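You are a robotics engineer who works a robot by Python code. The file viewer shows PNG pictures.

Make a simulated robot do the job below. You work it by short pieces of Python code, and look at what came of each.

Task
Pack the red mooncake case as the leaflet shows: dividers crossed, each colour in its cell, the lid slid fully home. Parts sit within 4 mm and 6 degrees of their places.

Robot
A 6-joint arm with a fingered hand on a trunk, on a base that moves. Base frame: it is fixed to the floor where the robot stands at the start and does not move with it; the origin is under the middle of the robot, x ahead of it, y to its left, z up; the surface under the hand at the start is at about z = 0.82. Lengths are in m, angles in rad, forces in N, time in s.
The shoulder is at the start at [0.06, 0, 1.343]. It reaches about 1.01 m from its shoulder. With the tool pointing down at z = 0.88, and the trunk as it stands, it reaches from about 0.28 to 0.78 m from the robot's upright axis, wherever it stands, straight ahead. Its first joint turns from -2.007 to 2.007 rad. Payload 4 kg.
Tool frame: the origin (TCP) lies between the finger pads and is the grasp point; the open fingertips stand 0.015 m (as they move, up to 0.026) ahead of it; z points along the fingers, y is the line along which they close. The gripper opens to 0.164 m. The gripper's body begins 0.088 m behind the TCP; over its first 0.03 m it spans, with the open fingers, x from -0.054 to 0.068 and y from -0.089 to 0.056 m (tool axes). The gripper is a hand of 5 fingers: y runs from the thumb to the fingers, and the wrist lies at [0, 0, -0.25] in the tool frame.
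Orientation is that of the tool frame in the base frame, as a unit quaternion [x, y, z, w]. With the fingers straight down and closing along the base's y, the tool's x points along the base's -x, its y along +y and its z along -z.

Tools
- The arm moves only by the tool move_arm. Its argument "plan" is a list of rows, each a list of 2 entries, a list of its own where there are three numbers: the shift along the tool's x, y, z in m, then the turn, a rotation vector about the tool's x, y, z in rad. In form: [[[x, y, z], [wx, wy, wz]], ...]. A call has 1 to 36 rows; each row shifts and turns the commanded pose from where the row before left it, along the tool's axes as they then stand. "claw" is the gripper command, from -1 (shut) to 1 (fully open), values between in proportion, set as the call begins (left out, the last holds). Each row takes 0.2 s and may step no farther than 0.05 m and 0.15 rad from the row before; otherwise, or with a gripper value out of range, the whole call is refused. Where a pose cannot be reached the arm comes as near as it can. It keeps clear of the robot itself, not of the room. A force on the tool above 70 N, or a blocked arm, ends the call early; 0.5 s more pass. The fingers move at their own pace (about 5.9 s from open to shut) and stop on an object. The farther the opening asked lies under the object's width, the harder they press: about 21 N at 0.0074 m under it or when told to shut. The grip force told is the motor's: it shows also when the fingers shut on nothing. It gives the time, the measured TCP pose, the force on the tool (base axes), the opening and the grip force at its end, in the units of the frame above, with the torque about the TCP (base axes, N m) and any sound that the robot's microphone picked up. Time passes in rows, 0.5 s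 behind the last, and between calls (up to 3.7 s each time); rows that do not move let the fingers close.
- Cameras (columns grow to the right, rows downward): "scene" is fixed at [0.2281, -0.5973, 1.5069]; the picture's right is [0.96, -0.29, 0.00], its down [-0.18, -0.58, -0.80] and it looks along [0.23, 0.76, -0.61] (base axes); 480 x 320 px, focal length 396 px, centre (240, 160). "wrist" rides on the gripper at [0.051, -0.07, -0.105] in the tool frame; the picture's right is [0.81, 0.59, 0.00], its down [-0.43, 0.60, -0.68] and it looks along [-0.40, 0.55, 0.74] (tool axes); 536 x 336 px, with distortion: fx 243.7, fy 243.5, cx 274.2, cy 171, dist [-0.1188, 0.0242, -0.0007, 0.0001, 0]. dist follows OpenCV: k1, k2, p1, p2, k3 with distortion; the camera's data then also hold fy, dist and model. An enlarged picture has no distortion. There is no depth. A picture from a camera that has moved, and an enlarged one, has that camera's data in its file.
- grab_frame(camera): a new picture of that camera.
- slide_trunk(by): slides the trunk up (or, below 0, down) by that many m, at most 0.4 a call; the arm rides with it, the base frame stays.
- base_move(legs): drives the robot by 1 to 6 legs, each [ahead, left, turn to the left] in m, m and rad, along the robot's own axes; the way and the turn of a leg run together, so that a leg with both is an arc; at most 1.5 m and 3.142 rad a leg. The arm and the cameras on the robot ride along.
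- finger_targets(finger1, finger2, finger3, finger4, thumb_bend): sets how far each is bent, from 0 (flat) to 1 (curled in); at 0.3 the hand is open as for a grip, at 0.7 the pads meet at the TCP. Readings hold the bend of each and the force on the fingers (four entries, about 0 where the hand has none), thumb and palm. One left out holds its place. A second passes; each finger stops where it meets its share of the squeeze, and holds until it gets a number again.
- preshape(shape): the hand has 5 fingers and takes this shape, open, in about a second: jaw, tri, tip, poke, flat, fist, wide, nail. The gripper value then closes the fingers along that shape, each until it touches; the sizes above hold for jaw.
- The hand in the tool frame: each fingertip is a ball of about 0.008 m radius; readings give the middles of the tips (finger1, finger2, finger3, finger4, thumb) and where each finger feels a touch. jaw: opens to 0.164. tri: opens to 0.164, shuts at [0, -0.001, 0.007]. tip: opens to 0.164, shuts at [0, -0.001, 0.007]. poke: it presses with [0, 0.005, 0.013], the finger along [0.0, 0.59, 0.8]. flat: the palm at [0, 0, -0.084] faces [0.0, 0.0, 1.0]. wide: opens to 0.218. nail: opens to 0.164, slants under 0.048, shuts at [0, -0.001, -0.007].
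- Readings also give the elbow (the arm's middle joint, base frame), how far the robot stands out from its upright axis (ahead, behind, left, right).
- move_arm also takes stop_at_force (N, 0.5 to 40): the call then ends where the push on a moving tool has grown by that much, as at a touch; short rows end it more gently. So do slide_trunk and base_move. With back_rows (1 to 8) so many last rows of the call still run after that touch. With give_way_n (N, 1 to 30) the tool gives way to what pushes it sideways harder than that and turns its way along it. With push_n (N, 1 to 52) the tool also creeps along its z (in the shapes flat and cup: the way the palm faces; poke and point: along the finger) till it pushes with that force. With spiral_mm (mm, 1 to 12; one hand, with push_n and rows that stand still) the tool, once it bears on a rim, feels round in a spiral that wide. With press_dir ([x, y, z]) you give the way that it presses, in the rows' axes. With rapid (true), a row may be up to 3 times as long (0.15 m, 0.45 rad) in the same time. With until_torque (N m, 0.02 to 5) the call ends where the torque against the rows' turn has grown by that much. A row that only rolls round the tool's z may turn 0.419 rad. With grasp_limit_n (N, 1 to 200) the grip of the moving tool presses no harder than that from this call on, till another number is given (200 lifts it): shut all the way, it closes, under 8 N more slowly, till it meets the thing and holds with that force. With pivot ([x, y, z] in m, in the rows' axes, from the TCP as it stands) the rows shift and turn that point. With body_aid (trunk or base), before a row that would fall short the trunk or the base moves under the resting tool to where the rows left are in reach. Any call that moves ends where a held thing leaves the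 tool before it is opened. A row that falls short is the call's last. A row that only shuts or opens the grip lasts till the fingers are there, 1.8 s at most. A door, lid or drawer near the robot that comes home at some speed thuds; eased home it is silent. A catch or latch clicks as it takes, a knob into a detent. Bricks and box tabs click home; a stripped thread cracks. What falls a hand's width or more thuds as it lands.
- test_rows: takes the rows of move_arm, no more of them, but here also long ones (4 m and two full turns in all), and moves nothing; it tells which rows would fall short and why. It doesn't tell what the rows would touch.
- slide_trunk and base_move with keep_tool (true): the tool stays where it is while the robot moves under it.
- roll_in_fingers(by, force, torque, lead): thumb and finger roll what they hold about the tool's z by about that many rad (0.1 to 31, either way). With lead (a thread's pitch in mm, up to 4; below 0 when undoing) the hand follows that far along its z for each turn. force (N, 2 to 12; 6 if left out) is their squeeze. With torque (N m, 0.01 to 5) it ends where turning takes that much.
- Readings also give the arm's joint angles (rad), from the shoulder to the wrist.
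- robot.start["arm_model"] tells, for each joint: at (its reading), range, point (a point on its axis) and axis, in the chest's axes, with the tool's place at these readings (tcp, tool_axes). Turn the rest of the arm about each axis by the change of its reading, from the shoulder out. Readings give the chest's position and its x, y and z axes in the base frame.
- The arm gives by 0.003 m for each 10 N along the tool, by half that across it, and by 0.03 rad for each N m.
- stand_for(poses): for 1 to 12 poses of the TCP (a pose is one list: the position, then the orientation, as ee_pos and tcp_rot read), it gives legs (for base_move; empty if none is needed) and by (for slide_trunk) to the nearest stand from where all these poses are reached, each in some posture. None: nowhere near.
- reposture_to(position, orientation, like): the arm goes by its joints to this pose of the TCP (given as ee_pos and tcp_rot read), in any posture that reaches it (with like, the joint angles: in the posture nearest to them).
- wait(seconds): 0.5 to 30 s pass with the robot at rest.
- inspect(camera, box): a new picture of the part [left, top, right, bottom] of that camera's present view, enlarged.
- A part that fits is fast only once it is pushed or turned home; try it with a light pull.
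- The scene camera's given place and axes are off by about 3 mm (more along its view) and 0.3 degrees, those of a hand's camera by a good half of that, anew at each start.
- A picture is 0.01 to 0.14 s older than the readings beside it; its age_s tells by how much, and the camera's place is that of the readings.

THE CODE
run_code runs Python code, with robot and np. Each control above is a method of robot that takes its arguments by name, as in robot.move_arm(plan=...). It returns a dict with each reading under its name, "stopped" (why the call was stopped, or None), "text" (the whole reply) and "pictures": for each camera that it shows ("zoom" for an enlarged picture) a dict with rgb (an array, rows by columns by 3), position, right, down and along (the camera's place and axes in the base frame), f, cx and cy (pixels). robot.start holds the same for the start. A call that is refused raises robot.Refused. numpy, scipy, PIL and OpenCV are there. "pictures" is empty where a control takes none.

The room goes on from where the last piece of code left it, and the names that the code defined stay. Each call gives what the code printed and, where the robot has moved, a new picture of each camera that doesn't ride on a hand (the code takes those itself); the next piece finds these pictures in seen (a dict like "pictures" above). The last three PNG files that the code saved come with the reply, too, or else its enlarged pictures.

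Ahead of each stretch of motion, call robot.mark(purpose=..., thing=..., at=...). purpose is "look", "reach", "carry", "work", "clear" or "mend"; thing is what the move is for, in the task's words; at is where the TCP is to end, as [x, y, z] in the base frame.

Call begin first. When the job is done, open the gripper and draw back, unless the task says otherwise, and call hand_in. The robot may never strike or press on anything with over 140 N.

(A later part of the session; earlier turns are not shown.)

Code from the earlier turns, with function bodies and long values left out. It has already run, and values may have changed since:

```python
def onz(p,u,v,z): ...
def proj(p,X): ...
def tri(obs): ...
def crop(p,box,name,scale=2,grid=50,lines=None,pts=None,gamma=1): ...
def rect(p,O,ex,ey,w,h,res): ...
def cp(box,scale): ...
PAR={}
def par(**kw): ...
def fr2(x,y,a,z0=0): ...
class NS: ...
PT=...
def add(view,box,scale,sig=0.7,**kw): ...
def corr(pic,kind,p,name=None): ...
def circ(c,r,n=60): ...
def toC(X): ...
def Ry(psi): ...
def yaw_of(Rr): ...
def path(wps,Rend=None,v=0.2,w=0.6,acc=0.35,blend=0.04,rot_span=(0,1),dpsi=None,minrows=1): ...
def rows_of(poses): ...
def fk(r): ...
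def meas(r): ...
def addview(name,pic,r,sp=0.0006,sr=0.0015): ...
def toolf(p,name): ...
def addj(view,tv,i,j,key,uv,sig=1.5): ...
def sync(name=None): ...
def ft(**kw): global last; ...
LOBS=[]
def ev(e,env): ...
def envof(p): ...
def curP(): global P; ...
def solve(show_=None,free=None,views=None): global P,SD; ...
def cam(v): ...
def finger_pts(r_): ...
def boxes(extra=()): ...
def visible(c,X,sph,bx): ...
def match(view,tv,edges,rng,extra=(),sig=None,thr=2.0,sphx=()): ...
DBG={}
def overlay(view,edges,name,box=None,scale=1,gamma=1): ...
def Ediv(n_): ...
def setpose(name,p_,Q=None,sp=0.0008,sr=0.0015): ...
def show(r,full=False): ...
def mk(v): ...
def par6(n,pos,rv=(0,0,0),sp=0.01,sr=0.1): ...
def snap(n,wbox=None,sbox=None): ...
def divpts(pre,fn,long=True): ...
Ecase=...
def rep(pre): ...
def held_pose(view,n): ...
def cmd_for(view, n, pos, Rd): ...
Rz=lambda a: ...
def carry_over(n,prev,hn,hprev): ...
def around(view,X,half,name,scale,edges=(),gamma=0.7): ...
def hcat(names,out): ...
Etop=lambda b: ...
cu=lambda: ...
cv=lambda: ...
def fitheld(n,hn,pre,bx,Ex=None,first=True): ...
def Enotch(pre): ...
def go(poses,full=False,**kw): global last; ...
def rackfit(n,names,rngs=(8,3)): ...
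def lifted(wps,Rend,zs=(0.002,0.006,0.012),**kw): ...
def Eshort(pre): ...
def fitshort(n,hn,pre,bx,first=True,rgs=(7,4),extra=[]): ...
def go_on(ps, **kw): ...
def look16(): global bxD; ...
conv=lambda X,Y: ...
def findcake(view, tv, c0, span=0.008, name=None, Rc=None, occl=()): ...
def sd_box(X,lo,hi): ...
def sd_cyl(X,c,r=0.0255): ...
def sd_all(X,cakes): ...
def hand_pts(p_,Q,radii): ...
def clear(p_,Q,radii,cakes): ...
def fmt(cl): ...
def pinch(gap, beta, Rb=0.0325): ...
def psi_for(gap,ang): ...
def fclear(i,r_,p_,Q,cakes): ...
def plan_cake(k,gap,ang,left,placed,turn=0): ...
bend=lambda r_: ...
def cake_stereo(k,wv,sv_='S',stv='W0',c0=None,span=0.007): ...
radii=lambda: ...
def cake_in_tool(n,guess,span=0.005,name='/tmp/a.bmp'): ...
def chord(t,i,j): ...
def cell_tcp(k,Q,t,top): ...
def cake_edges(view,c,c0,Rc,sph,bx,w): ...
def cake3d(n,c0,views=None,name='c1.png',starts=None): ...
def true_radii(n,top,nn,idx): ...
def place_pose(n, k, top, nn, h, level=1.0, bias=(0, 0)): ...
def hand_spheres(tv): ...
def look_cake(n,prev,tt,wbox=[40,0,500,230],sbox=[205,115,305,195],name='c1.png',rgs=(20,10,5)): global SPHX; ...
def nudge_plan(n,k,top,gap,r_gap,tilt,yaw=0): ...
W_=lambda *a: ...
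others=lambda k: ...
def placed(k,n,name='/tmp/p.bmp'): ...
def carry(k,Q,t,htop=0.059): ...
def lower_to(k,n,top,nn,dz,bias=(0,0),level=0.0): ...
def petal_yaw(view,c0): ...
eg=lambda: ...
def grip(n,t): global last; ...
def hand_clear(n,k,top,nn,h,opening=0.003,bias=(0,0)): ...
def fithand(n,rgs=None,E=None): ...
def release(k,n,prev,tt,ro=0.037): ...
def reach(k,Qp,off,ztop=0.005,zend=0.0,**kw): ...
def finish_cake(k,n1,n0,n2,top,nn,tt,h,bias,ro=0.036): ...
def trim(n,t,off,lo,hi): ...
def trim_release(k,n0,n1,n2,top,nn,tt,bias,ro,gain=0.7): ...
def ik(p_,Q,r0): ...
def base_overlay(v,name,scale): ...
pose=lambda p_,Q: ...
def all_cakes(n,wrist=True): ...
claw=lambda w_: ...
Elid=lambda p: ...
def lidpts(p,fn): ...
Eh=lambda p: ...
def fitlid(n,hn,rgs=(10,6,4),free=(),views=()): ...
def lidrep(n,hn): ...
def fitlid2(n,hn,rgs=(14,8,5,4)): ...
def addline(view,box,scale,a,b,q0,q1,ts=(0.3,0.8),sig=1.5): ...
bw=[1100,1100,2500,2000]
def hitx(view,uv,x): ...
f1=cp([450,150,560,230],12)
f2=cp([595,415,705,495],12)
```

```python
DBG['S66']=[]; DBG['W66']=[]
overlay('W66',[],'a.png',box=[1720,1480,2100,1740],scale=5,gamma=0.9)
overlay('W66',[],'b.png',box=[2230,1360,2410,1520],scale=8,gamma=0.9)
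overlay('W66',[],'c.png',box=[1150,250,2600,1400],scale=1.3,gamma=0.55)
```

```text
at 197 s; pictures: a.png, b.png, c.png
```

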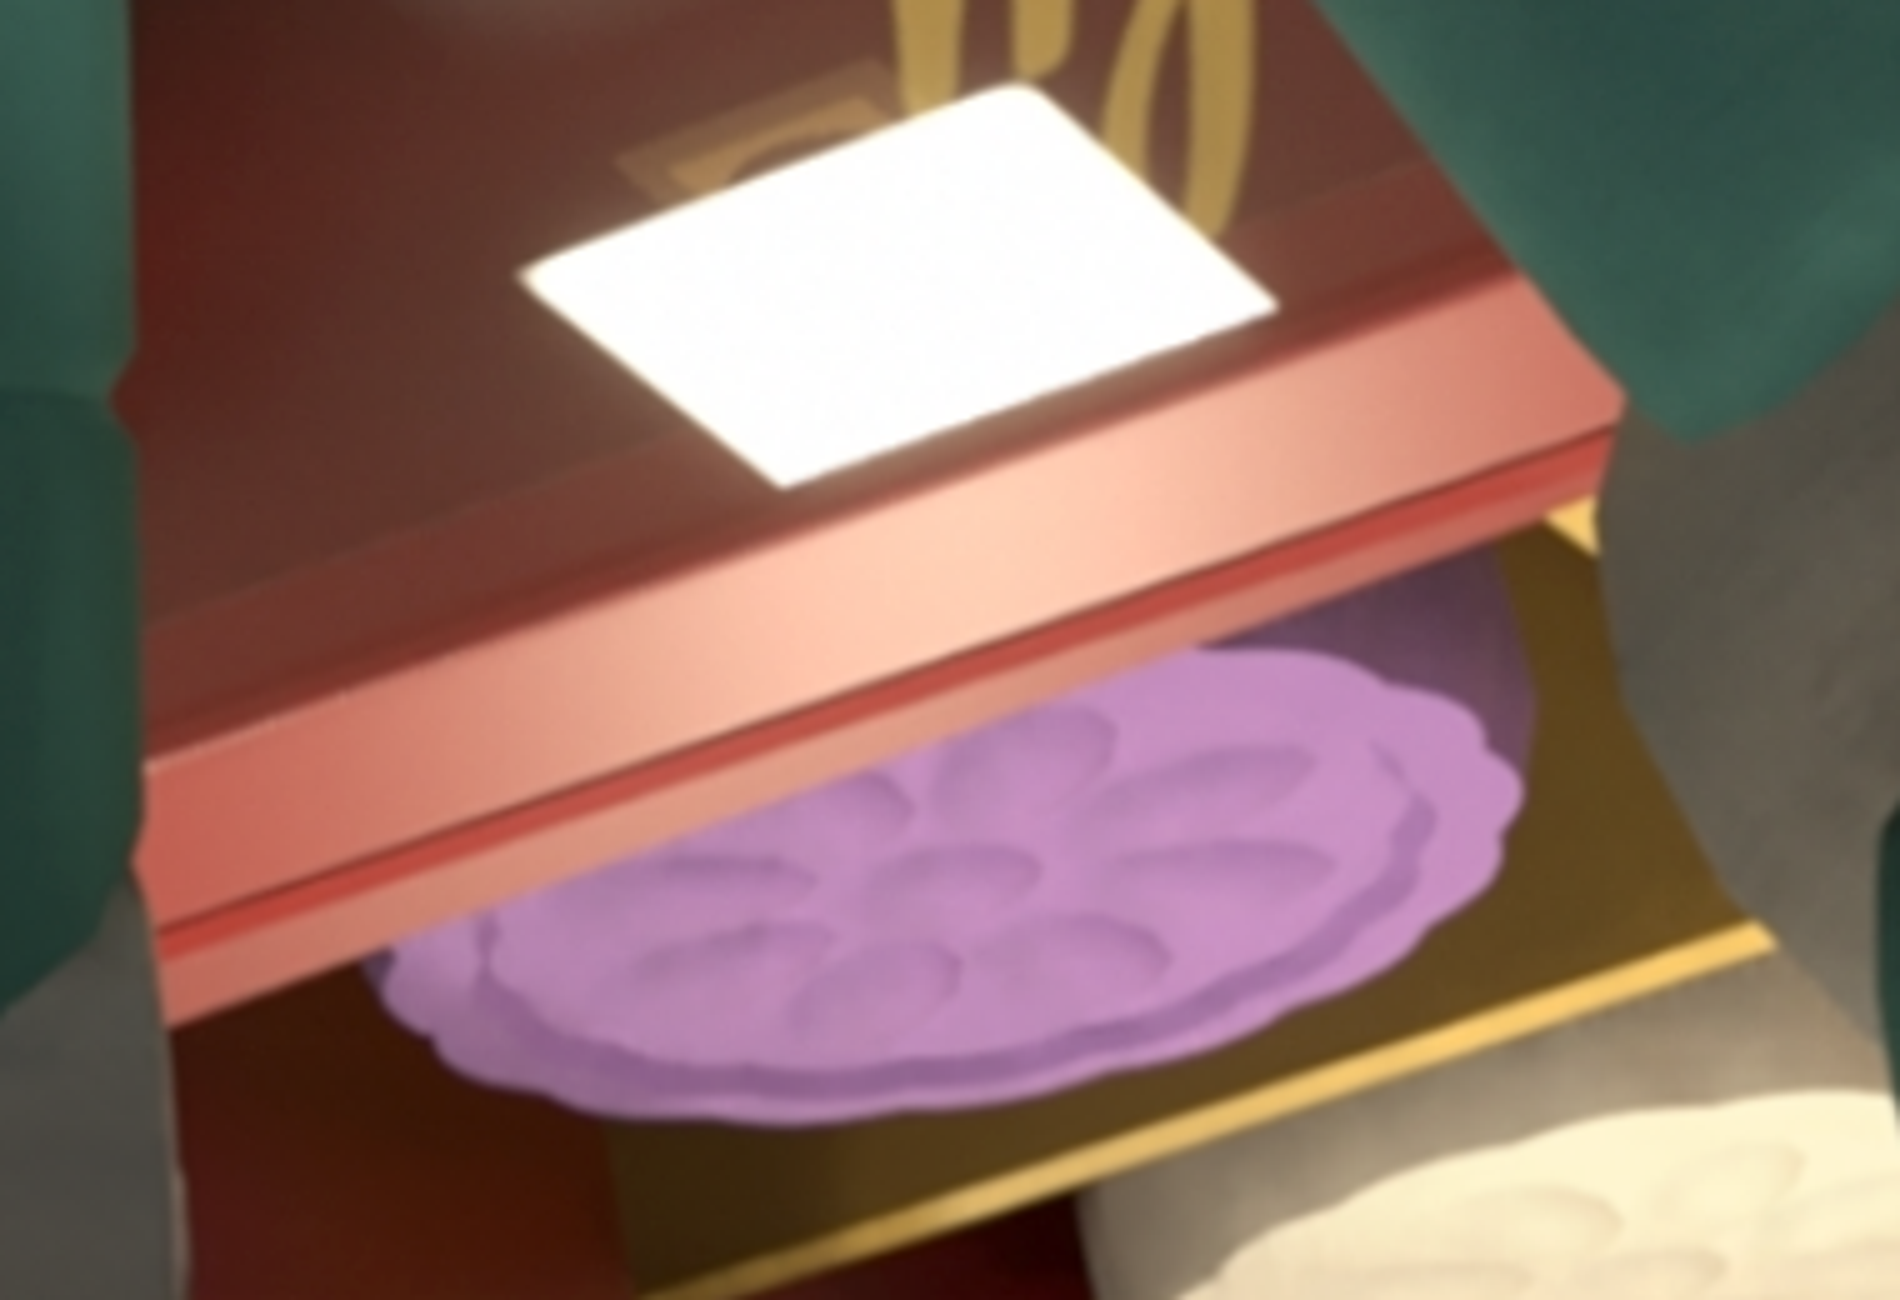

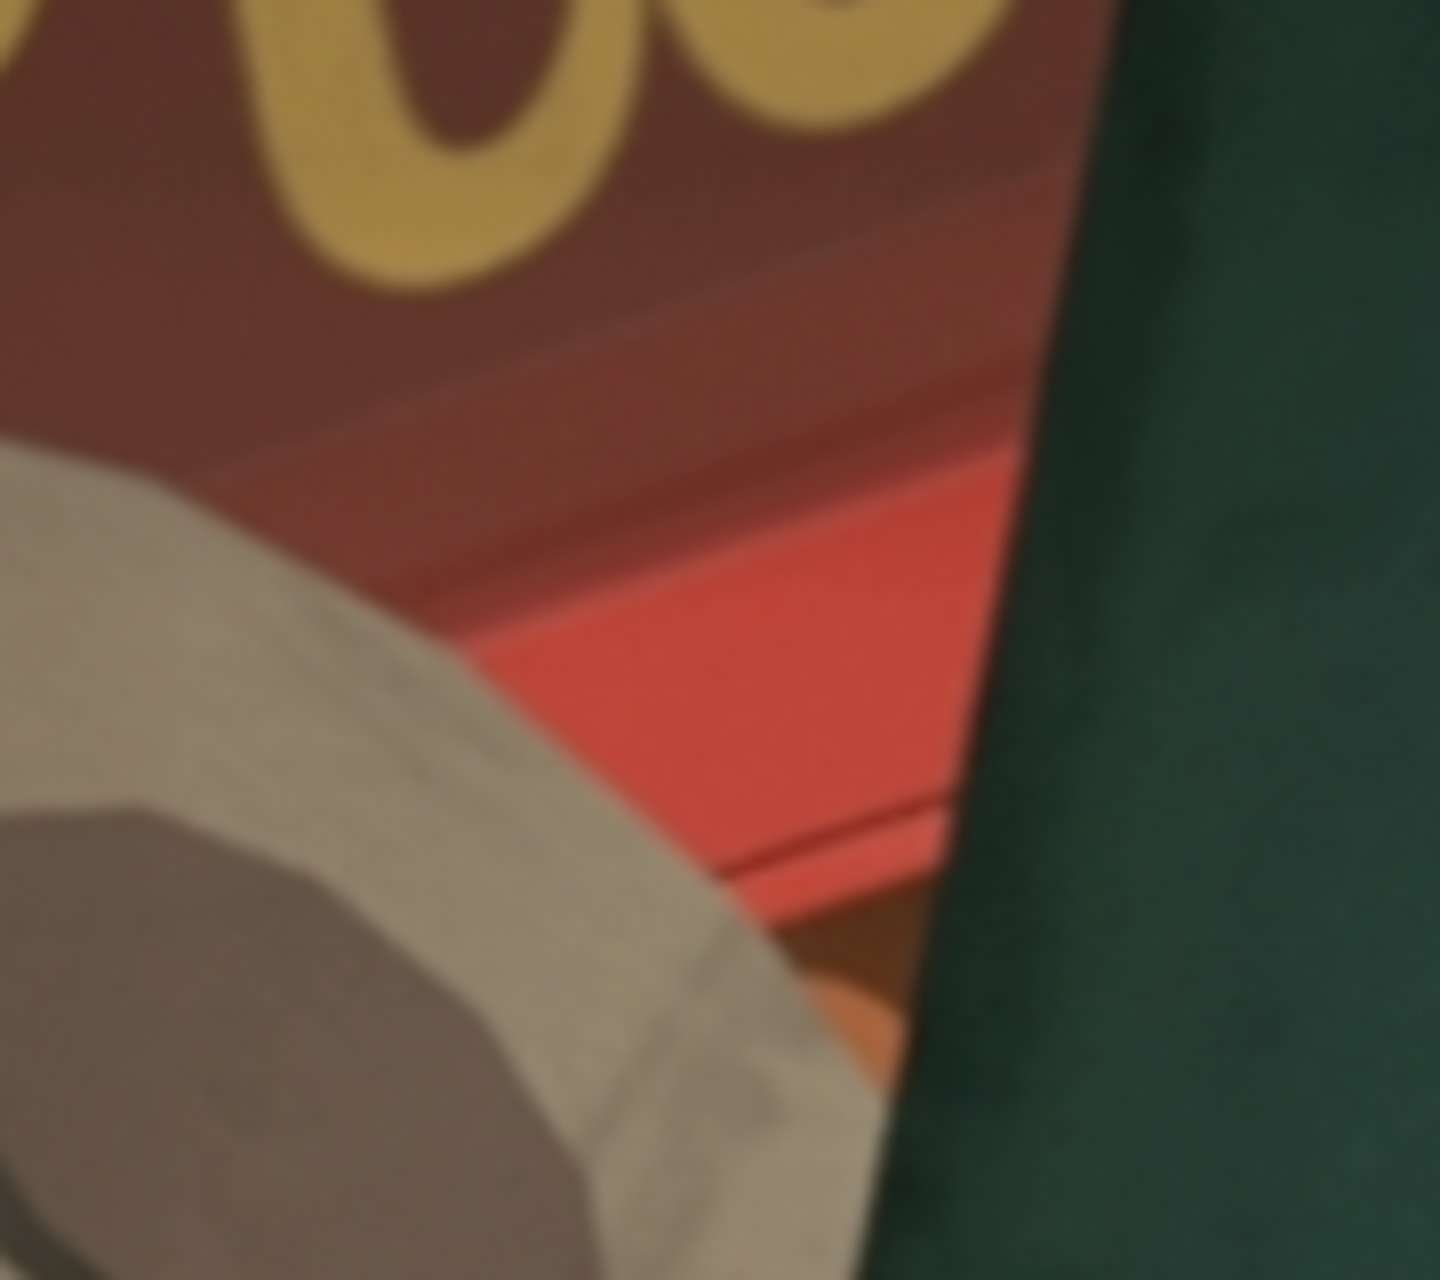

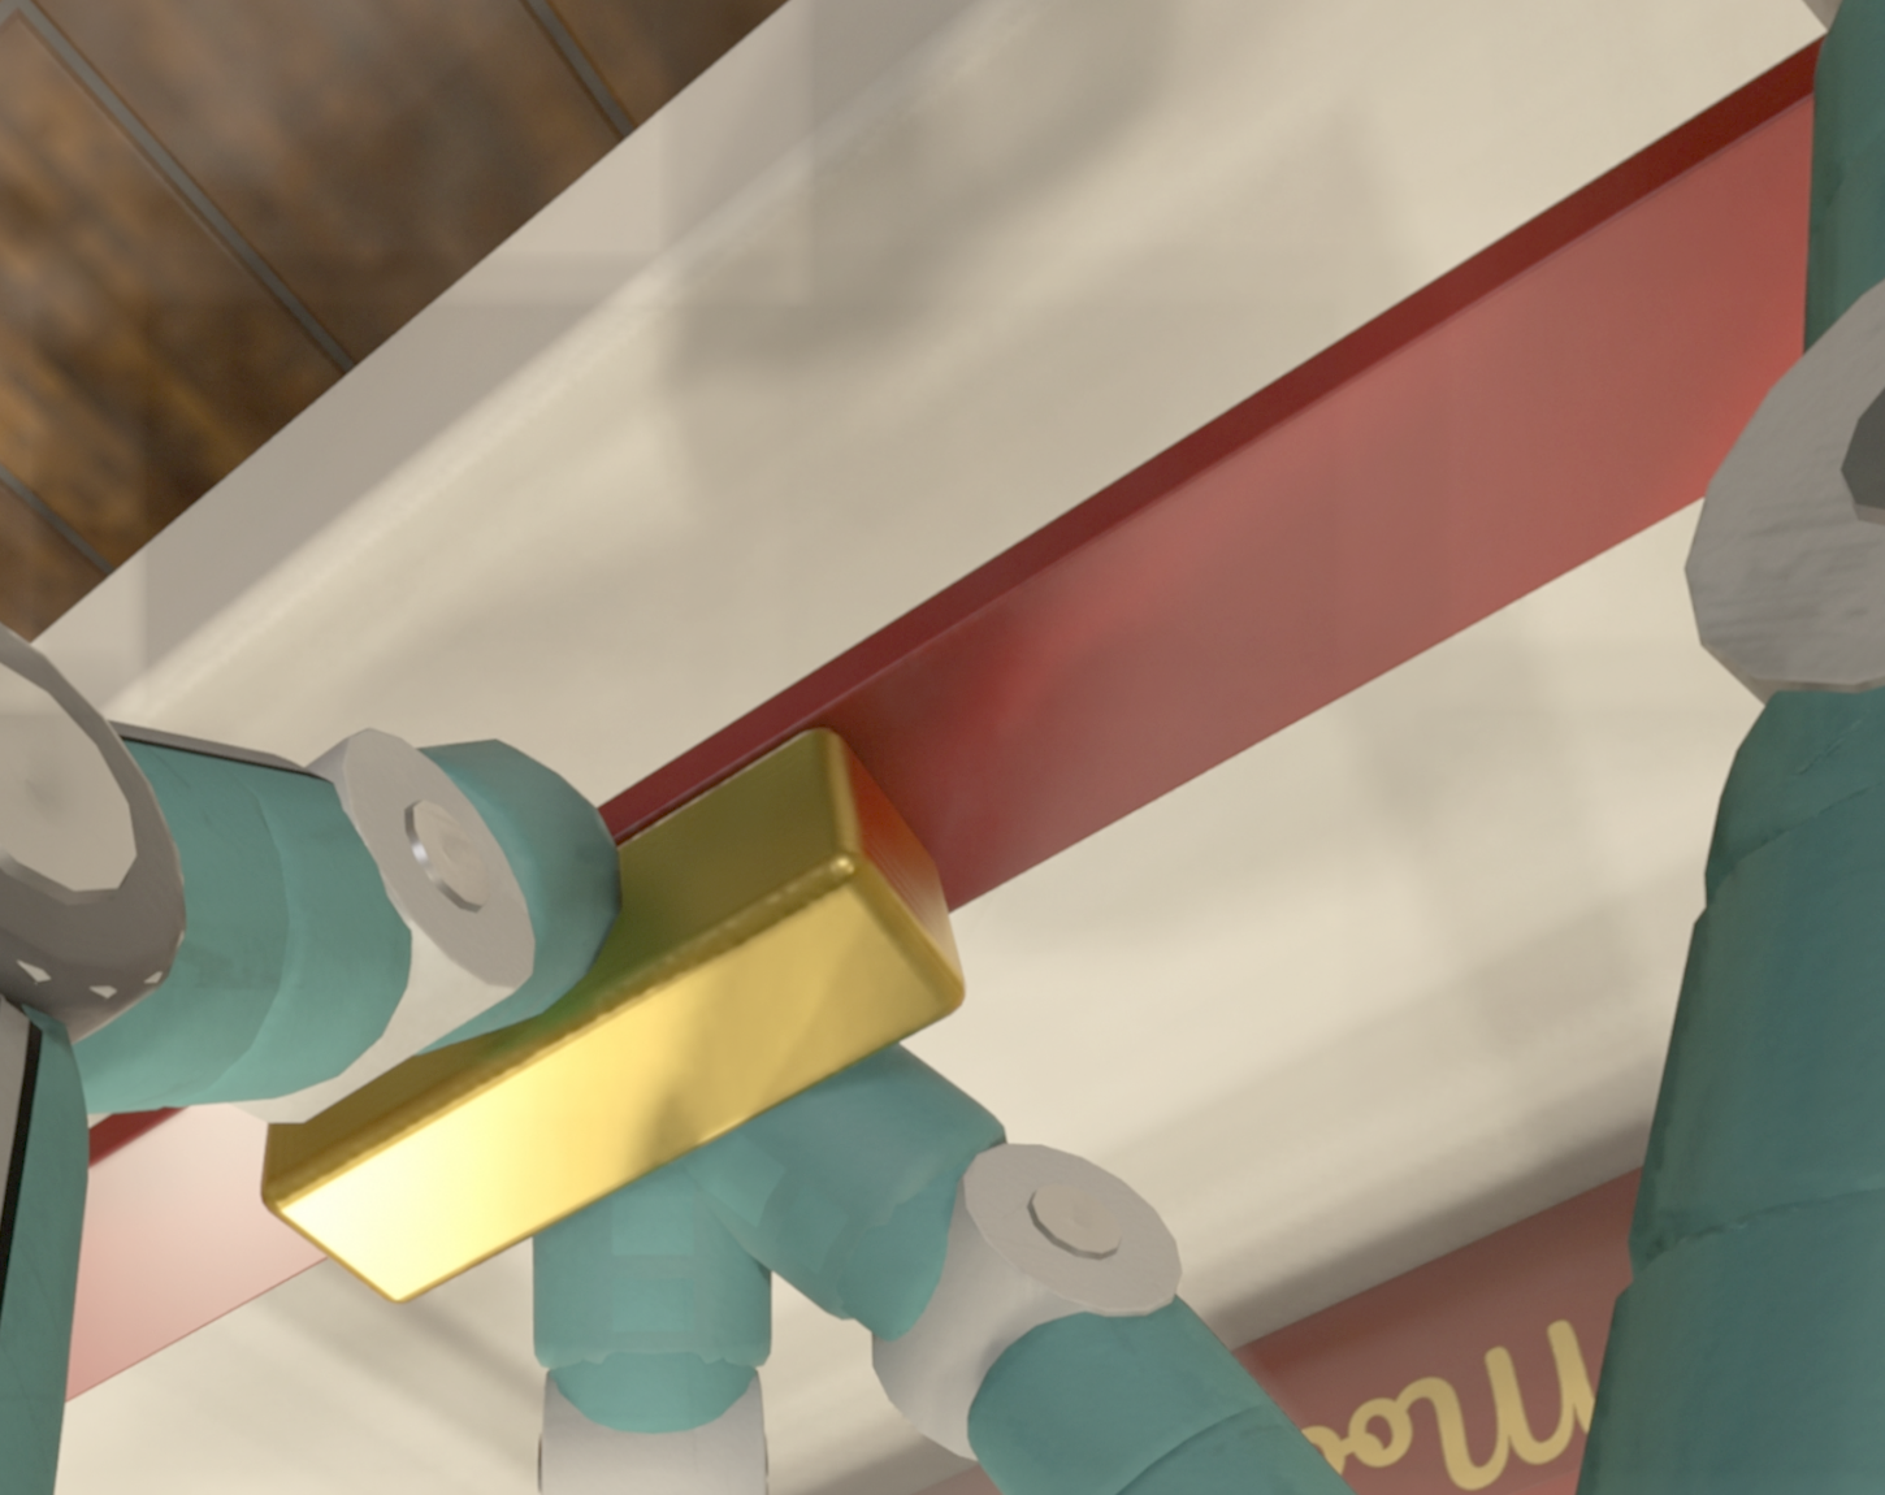

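```python
LOBS[:]=[o for o in LOBS if not(o[0]=='W66' and o[1].startswith('h66'))]
bc=[1150,250,2600,1400]; ba=[1720,1480,2100,1740]; bb=[2230,1360,2410,1520]
addline('W66',bc,1.3,'h66FL','h66FR',(1812,96),(88,1168),ts=(0.1,0.7))
addline('W66',bc,1.3,'h66FLb','h66FRb',(1825,33),(597,808),ts=(0.1,0.45))
addline('W66',bc,1.3,'h66wFL','h66wFR',(1703,498),(65,1402),ts=(0.1,0.8))
addline('W66',ba,5,'h66wBL','h66wBR',(147,765),(1517,274),ts=(0.6,0.85))
addline('W66',ba,5,'h66BL','h66BR',(158,930),(1612,427),ts=(0.6,0.82))
addline('W66',bb,8,'h66wBL','h66wBR',(455,652),(1020,440),ts=(0.33,))
solve(['hL3_','W66_'],free=['hL3_','W66_'],views=['W66','S66']); lidrep('66','hL3')
EW=lambda p:[(p+a,p+b) for a,b in [('FL','FR'),('FLb','FRb'),('wFL','wFR'),('wFR','wBR'),('wFRb','wBRb'),('FR','BR'),('wBL','wBR')]]
ES=lambda p:[(p+a,p+b) for a,b in [('FL','BL'),('FL','FR'),('wFL','wFR'),('wFR','wBR'),('FRb','BRb'),('wFL','wBL'),('wBL','wBR'),('nL','nR')]]
Etop=[e for e in Ecase if abs(toC(ev(e[0],envof(P)))[2]-P.cH)<1e-4]
print(len(Etop),len(Ecase))
def finelid(n,hn,rgs=(5,4),Ec=None):
    bx=lidpts('h'+n,'H("W%s","%s"'%(n,hn)); LOBS[:]=[o for o in LOBS if o[0] not in ('W'+n,'S'+n)]
    for rg in rgs:
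        match('W'+n,'W'+n,EW('h'+n)+(Ec or Etop),rg,bx,sig=1.5); match('S'+n,'W'+n,ES('h'+n),3,bx)
        solve([hn+'_','W'+n+'_'] if rg==rgs[-1] else False,free=[hn+'_','W'+n+'_'],views=['W'+n,'S'+n])
    lidrep(n,hn)
finelid('66','hL3')
overlay('W66',EW('h66')+Ecase+Eh('h66')+[('h66nL','h66nR')],'a.png',box=[1100,700,2600,2000],scale=1.2,gamma=0.7); overlay('S66',ES('h66')+Ecase+Eh('h66'), 'b.png',box=[150,80,1050,650],scale=2,gamma=0.7)
```

```text
W66_x=-0.4(0.3) W66_y=1.5(0.6) W66_z=-1.2(0.6) W66_rx=0.2(1.3) W66_ry=3.5(1.6) W66_rz=1.6(1.2) hL3_x=-4.8(0.7) hL3_y=57.4(0.3) hL3_z=18.2(0.4) hL3_rx=101.3(2.1) hL3_ry=5.4(1.5) hL3_rz=10.5(1.2)
rms 1.57 1.06 39 [] [('W66', 'fwL', 'C(-cD+cw,-cL+cw,cfw)', np.float64(-6.7))]
lid rot in case frame (mrad) [ 14.  -44.6 -23.7]
nL [-85.7  97.2  53.9] nR [ -90.4 -106.9   50.9] BL [-89.6 101.3  54.8] BR [ -94.6 -110.8   51.7] BLb [-89.4 101.3  50.1] BRb [ -94.4 -110.8   47. ] FL [-233.3  104.7   48.4] FR [-238.3 -107.4   45.3] 
8 10
W66_x=-0.2(0.3) W66_y=1.0(0.6) W66_z=-2.4(0.6) W66_rx=0.3(1.3) W66_ry=1.2(1.3) W66_rz=1.1(1.2) hL3_x=-3.4(0.7) hL3_y=57.2(0.3) hL3_z=18.1(0.4) hL3_rx=101.1(2.0) hL3_ry=5.5(1.6) hL3_rz=10.3(1.3)
rms 1.56 0.65 34 [] []
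lid rot in case frame (mrad) [ 13.9 -47.  -23.9]
nL [-85.5  97.9  53.4] nR [ -90.3 -106.2   50.4] BL [-89.4 102.   54.3] BR [ -94.4 -110.1   51.2] BLb [-89.2 102.1  49.5] BRb [ -94.2 -110.    46.4] FL [-233.1  105.5   47.5] FR [-238.1 -106.6   44.5]
at 197 s; pictures: a.png, b.png
```

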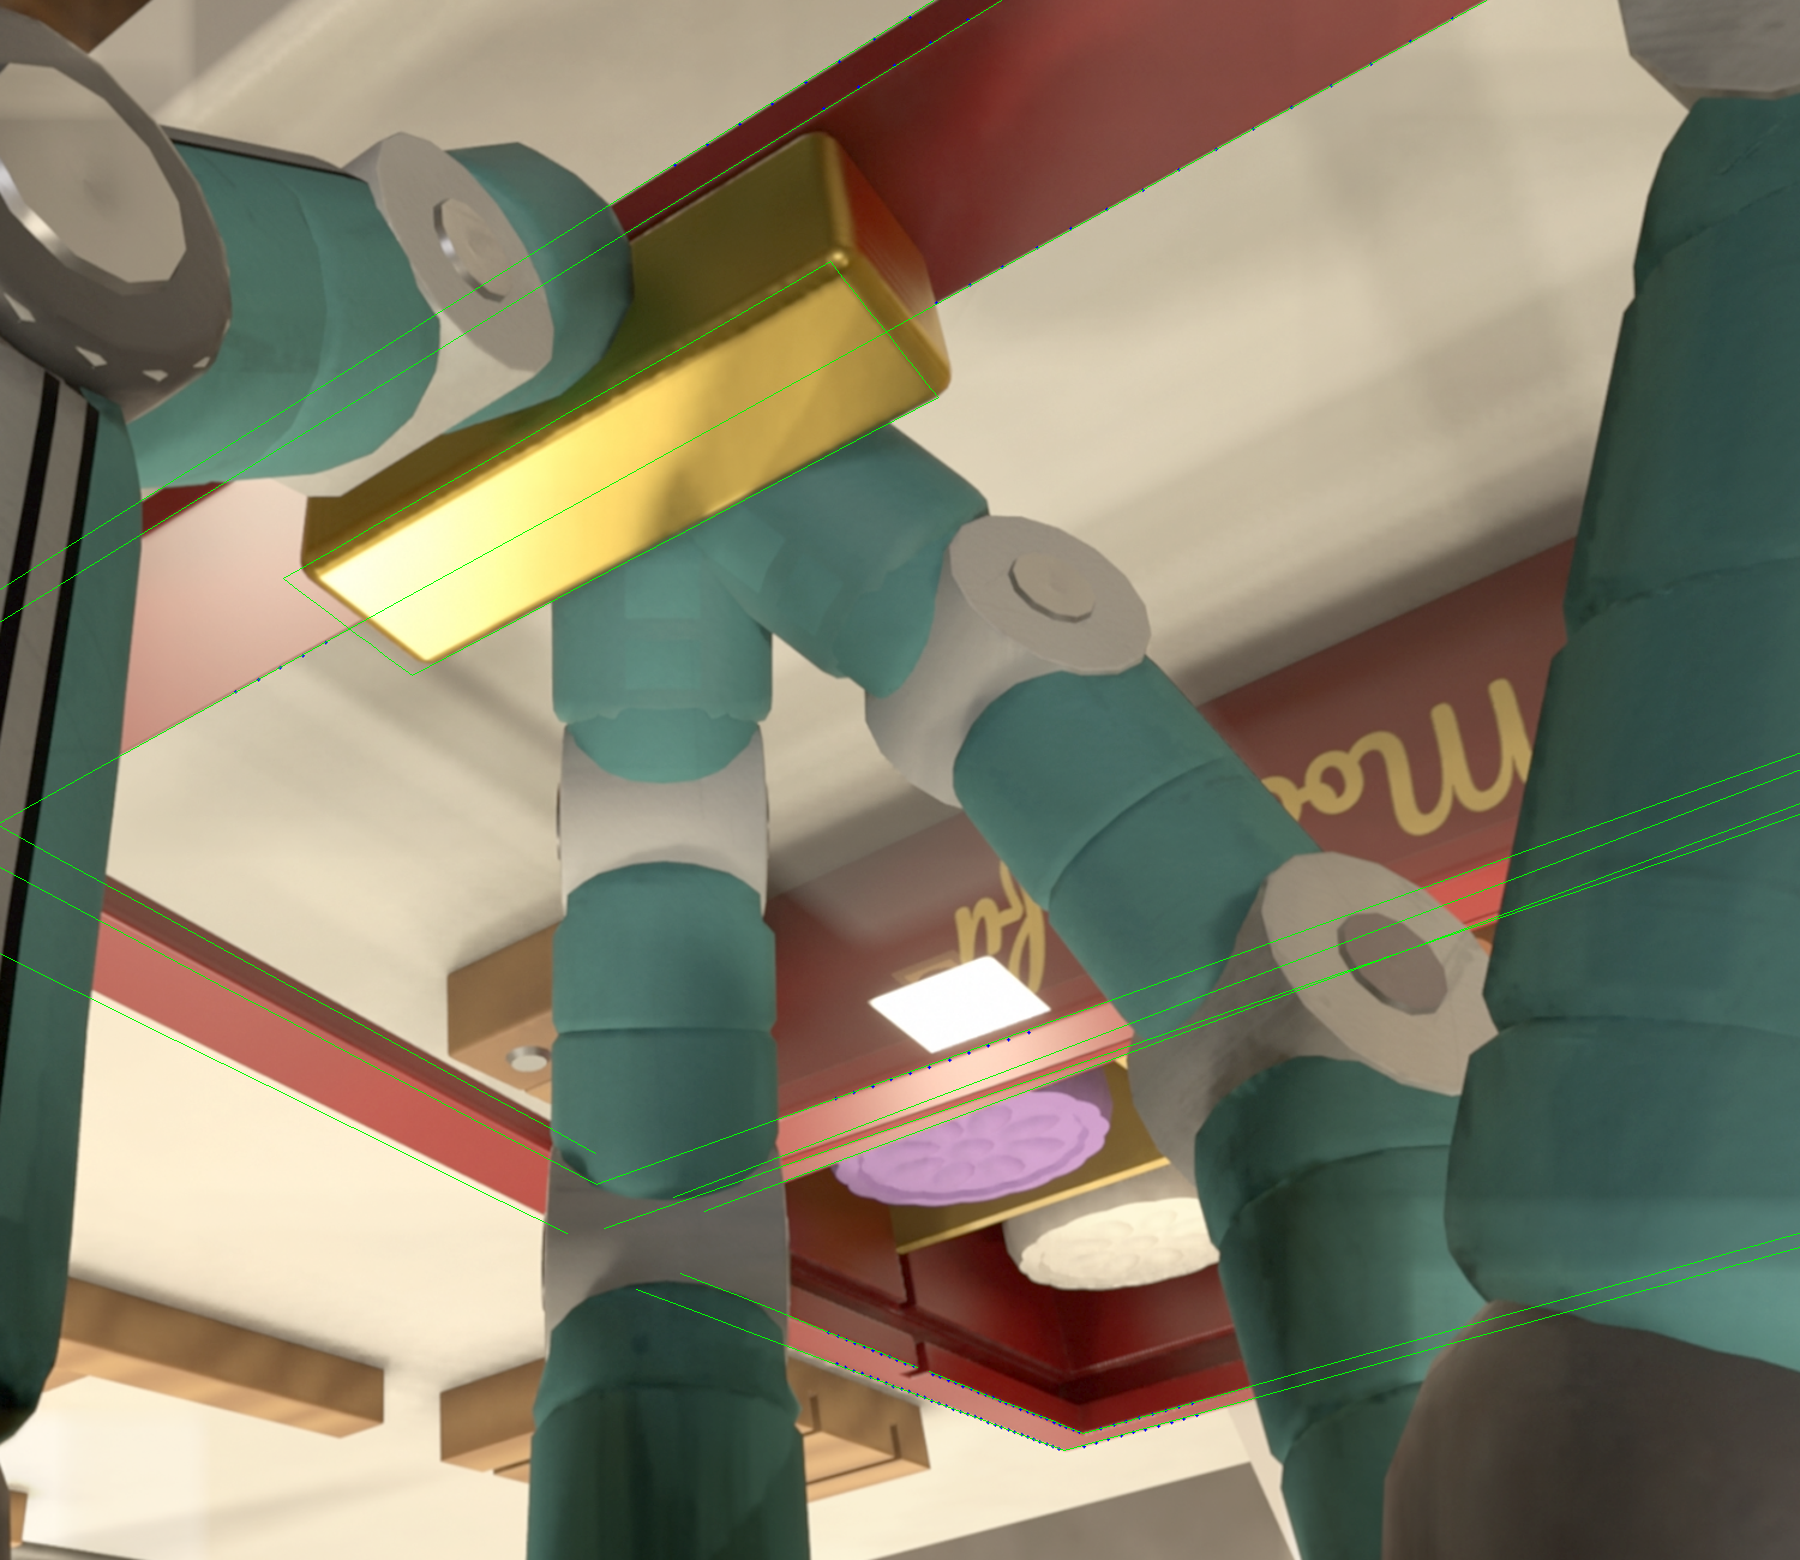

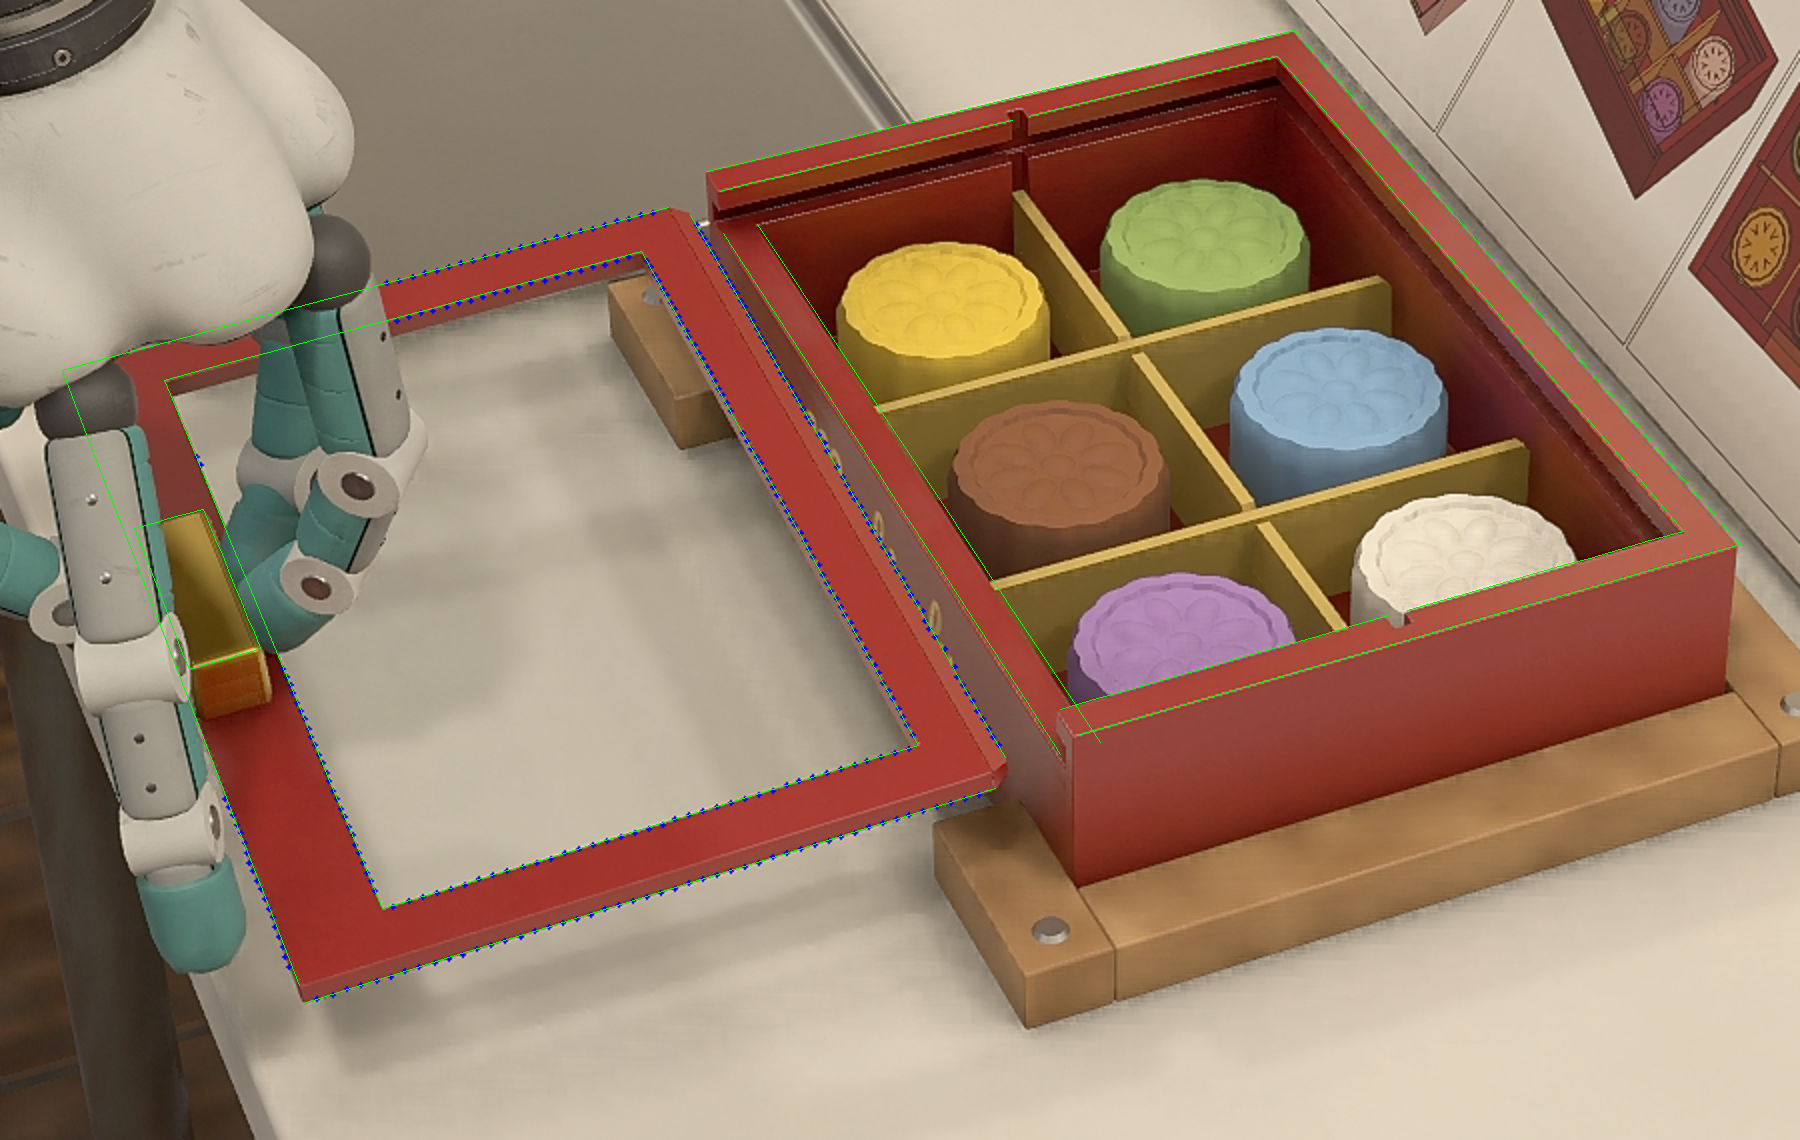

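```python
addline('W66',bw,1.3,'h66wFR','h66wBR',(111,468),(597,726),sig=1.); addline('W66',bw,1.3,'h66FR','h66BR',(100,552),(590,796),sig=1.)
solve(['hL3_','W66_'],free=['hL3_','W66_'],views=['W66','S66']); lidrep('66','hL3')
finelid('66','hL3'); finelid('65','hL2'); finelid('64','hL')
dims=['lD','lL','lw1','lw2','lwL','lc','lc2','lt','lb']
print({k:PAR[k] for k in dims})
solve(dims+['hL3_','W66_'],free=dims+['hL3_','W66_','hL2_','W65_','hL_','W64_'],views=['W66','S66','W65','S65','W64','S64']); lidrep('66','hL3')
overlay('W66',EW('h66')+Ecase+Eh('h66')+[('h66nL','h66nR')],'a.png',box=[1100,700,2600,2000],scale=1.2,gamma=0.7)
```

```text
W66_x=-0.2(0.3) W66_y=0.6(0.6) W66_z=-2.9(0.5) W66_rx=0.4(1.3) W66_ry=0.4(1.2) W66_rz=0.9(1.2) hL3_x=-2.2(0.4) hL3_y=57.4(0.3) hL3_z=18.4(0.3) hL3_rx=101.1(1.6) hL3_ry=6.1(1.5) hL3_rz=10.2(1.2)
rms 1.54 0.76 38 [] []
lid rot in case frame (mrad) [ 14.5 -47.8 -24. ]
nL [-85.3  98.7  52.9] nR [ -90.1 -105.4   49.8] BL [-89.2 102.8  53.7] BR [ -94.2 -109.3   50.5] BLb [-89.  102.8  49. ] BRb [ -94.  -109.2   45.8] FL [-232.9  106.3   46.9] FR [-237.9 -105.8   43.7] 
W66_x=-0.2(0.3) W66_y=0.6(0.6) W66_z=-2.7(0.5) W66_rx=0.3(1.3) W66_ry=0.7(1.2) W66_rz=1.0(1.2) hL3_x=-2.3(0.4) hL3_y=57.4(0.3) hL3_z=18.4(0.4) hL3_rx=100.6(1.8) hL3_ry=6.0(1.5) hL3_rz=10.4(1.2)
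rms 1.55 0.68 40 [] []
lid rot in case frame (mrad) [ 14.4 -48.  -24.1]
nL [-85.3  98.6  52.9] nR [ -90.1 -105.5   49.9] BL [-89.2 102.7  53.8] BR [ -94.3 -109.4   50.6] BLb [-89.  102.7  49.1] BRb [ -94.  -109.3   45.9] FL [-232.9  106.2   46.9] FR [-237.9 -105.9   43.8] 
W65_x=-0.8(0.4) W65_y=0.3(0.8) W65_z=-0.6(0.8) W65_rx=0.0(1.4) W65_ry=0.6(1.4) W65_rz=0.4(1.2) hL2_x=-0.0(0.5) hL2_y=57.2(0.3) hL2_z=20.7(0.4) hL2_rx=142.2(2.3) hL2_ry=-4.8(2.8) hL2_rz=-15.4(1.9)
rms  0.63 26 [] []
lid rot in case frame (mrad) [-2.5 96.2 -1.1]
nL [  40.3 -258.2   44.6] nR [  40.1 -462.4   45.2] BL [  36.5 -254.2   46. ] BR [  36.2 -466.4   46.5] BLb [  36.  -254.2   41.3] BRb [  35.8 -466.4   41.8] FL [-106.8 -254.    59.8] FR [-107.  -466.2   60.4] 
W64_x=-2.0(0.4) W64_y=0.3(0.6) W64_z=0.9(0.8) W64_rx=0.3(1.4) W64_ry=-0.2(1.4) W64_rz=-0.2(1.2) hL_x=-1.4(0.3) hL_y=57.5(0.3) hL_z=22.2(0.4) hL_rx=152.1(2.4) hL_ry=2.9(2.2) hL_rz=1.4(1.6)
rms 0.68 0.82 22 [] []
lid rot in case frame (mrad) [  5.6 104.7 -18.6]
nL [  41.4 -260.9   44.9] nR [  37.5 -465.    43.9] BL [  37.6 -256.8   46.3] BR [  33.5 -468.9   45.3] BLb [  37.1 -256.8   41.6] BRb [  33.1 -468.9   40.6] FL [-105.5 -254.2   61.3] FR [-109.5 -466.3   60.3] 
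{'lD': (0.07, 1.0), 'lL': (0.105, 1.0), 'lw1': (0.05, 1.0), 'lw2': (0.055, 1.0), 'lwL': (0.09, 1.0), 'lc': (0.005, 0.002), 'lc2': (0.004, 0.002), 'lt': (0.005, 1.0), 'lb': (0.001, 0.0005)}
lD=71.8(0.1) lL=106.1(0.3) lw1=51.4(0.1) lw2=61.1(0.1) lwL=92.1(0.3) lc=4.2(0.2) lc2=2.7(0.3) lt=4.5(0.1) lb=0.7(0.2) W66_x=-0.2(0.3) W66_y=0.7(0.6) W66_z=-2.8(0.5) W66_rx=0.2(1.3) W66_ry=0.5(1.3) W66_rz=1.0(1.2) hL3_x=-2.4(0.5) hL3_y=57.2(0.3) hL3_z=18.4(0.4) hL3_rx=100.5(1.9) hL3_ry=6.3(2.2) hL3_rz=10.3(1.4)
rms 0.73 0.58 88 [] []
lid rot in case frame (mrad) [ 14.5 -48.4 -24. ]
nL [-85.4  99.8  53.3] nR [ -90.3 -106.9   50.1] BL [-89.5 102.6  53.8] BR [ -94.5 -109.5   50.6] BLb [-89.3 102.6  49.3] BRb [ -94.3 -109.4   46.1] FL [-232.9  106.1   46.9] FR [-238.  -106.    43.7]
at 197 s; pictures: a.png
```

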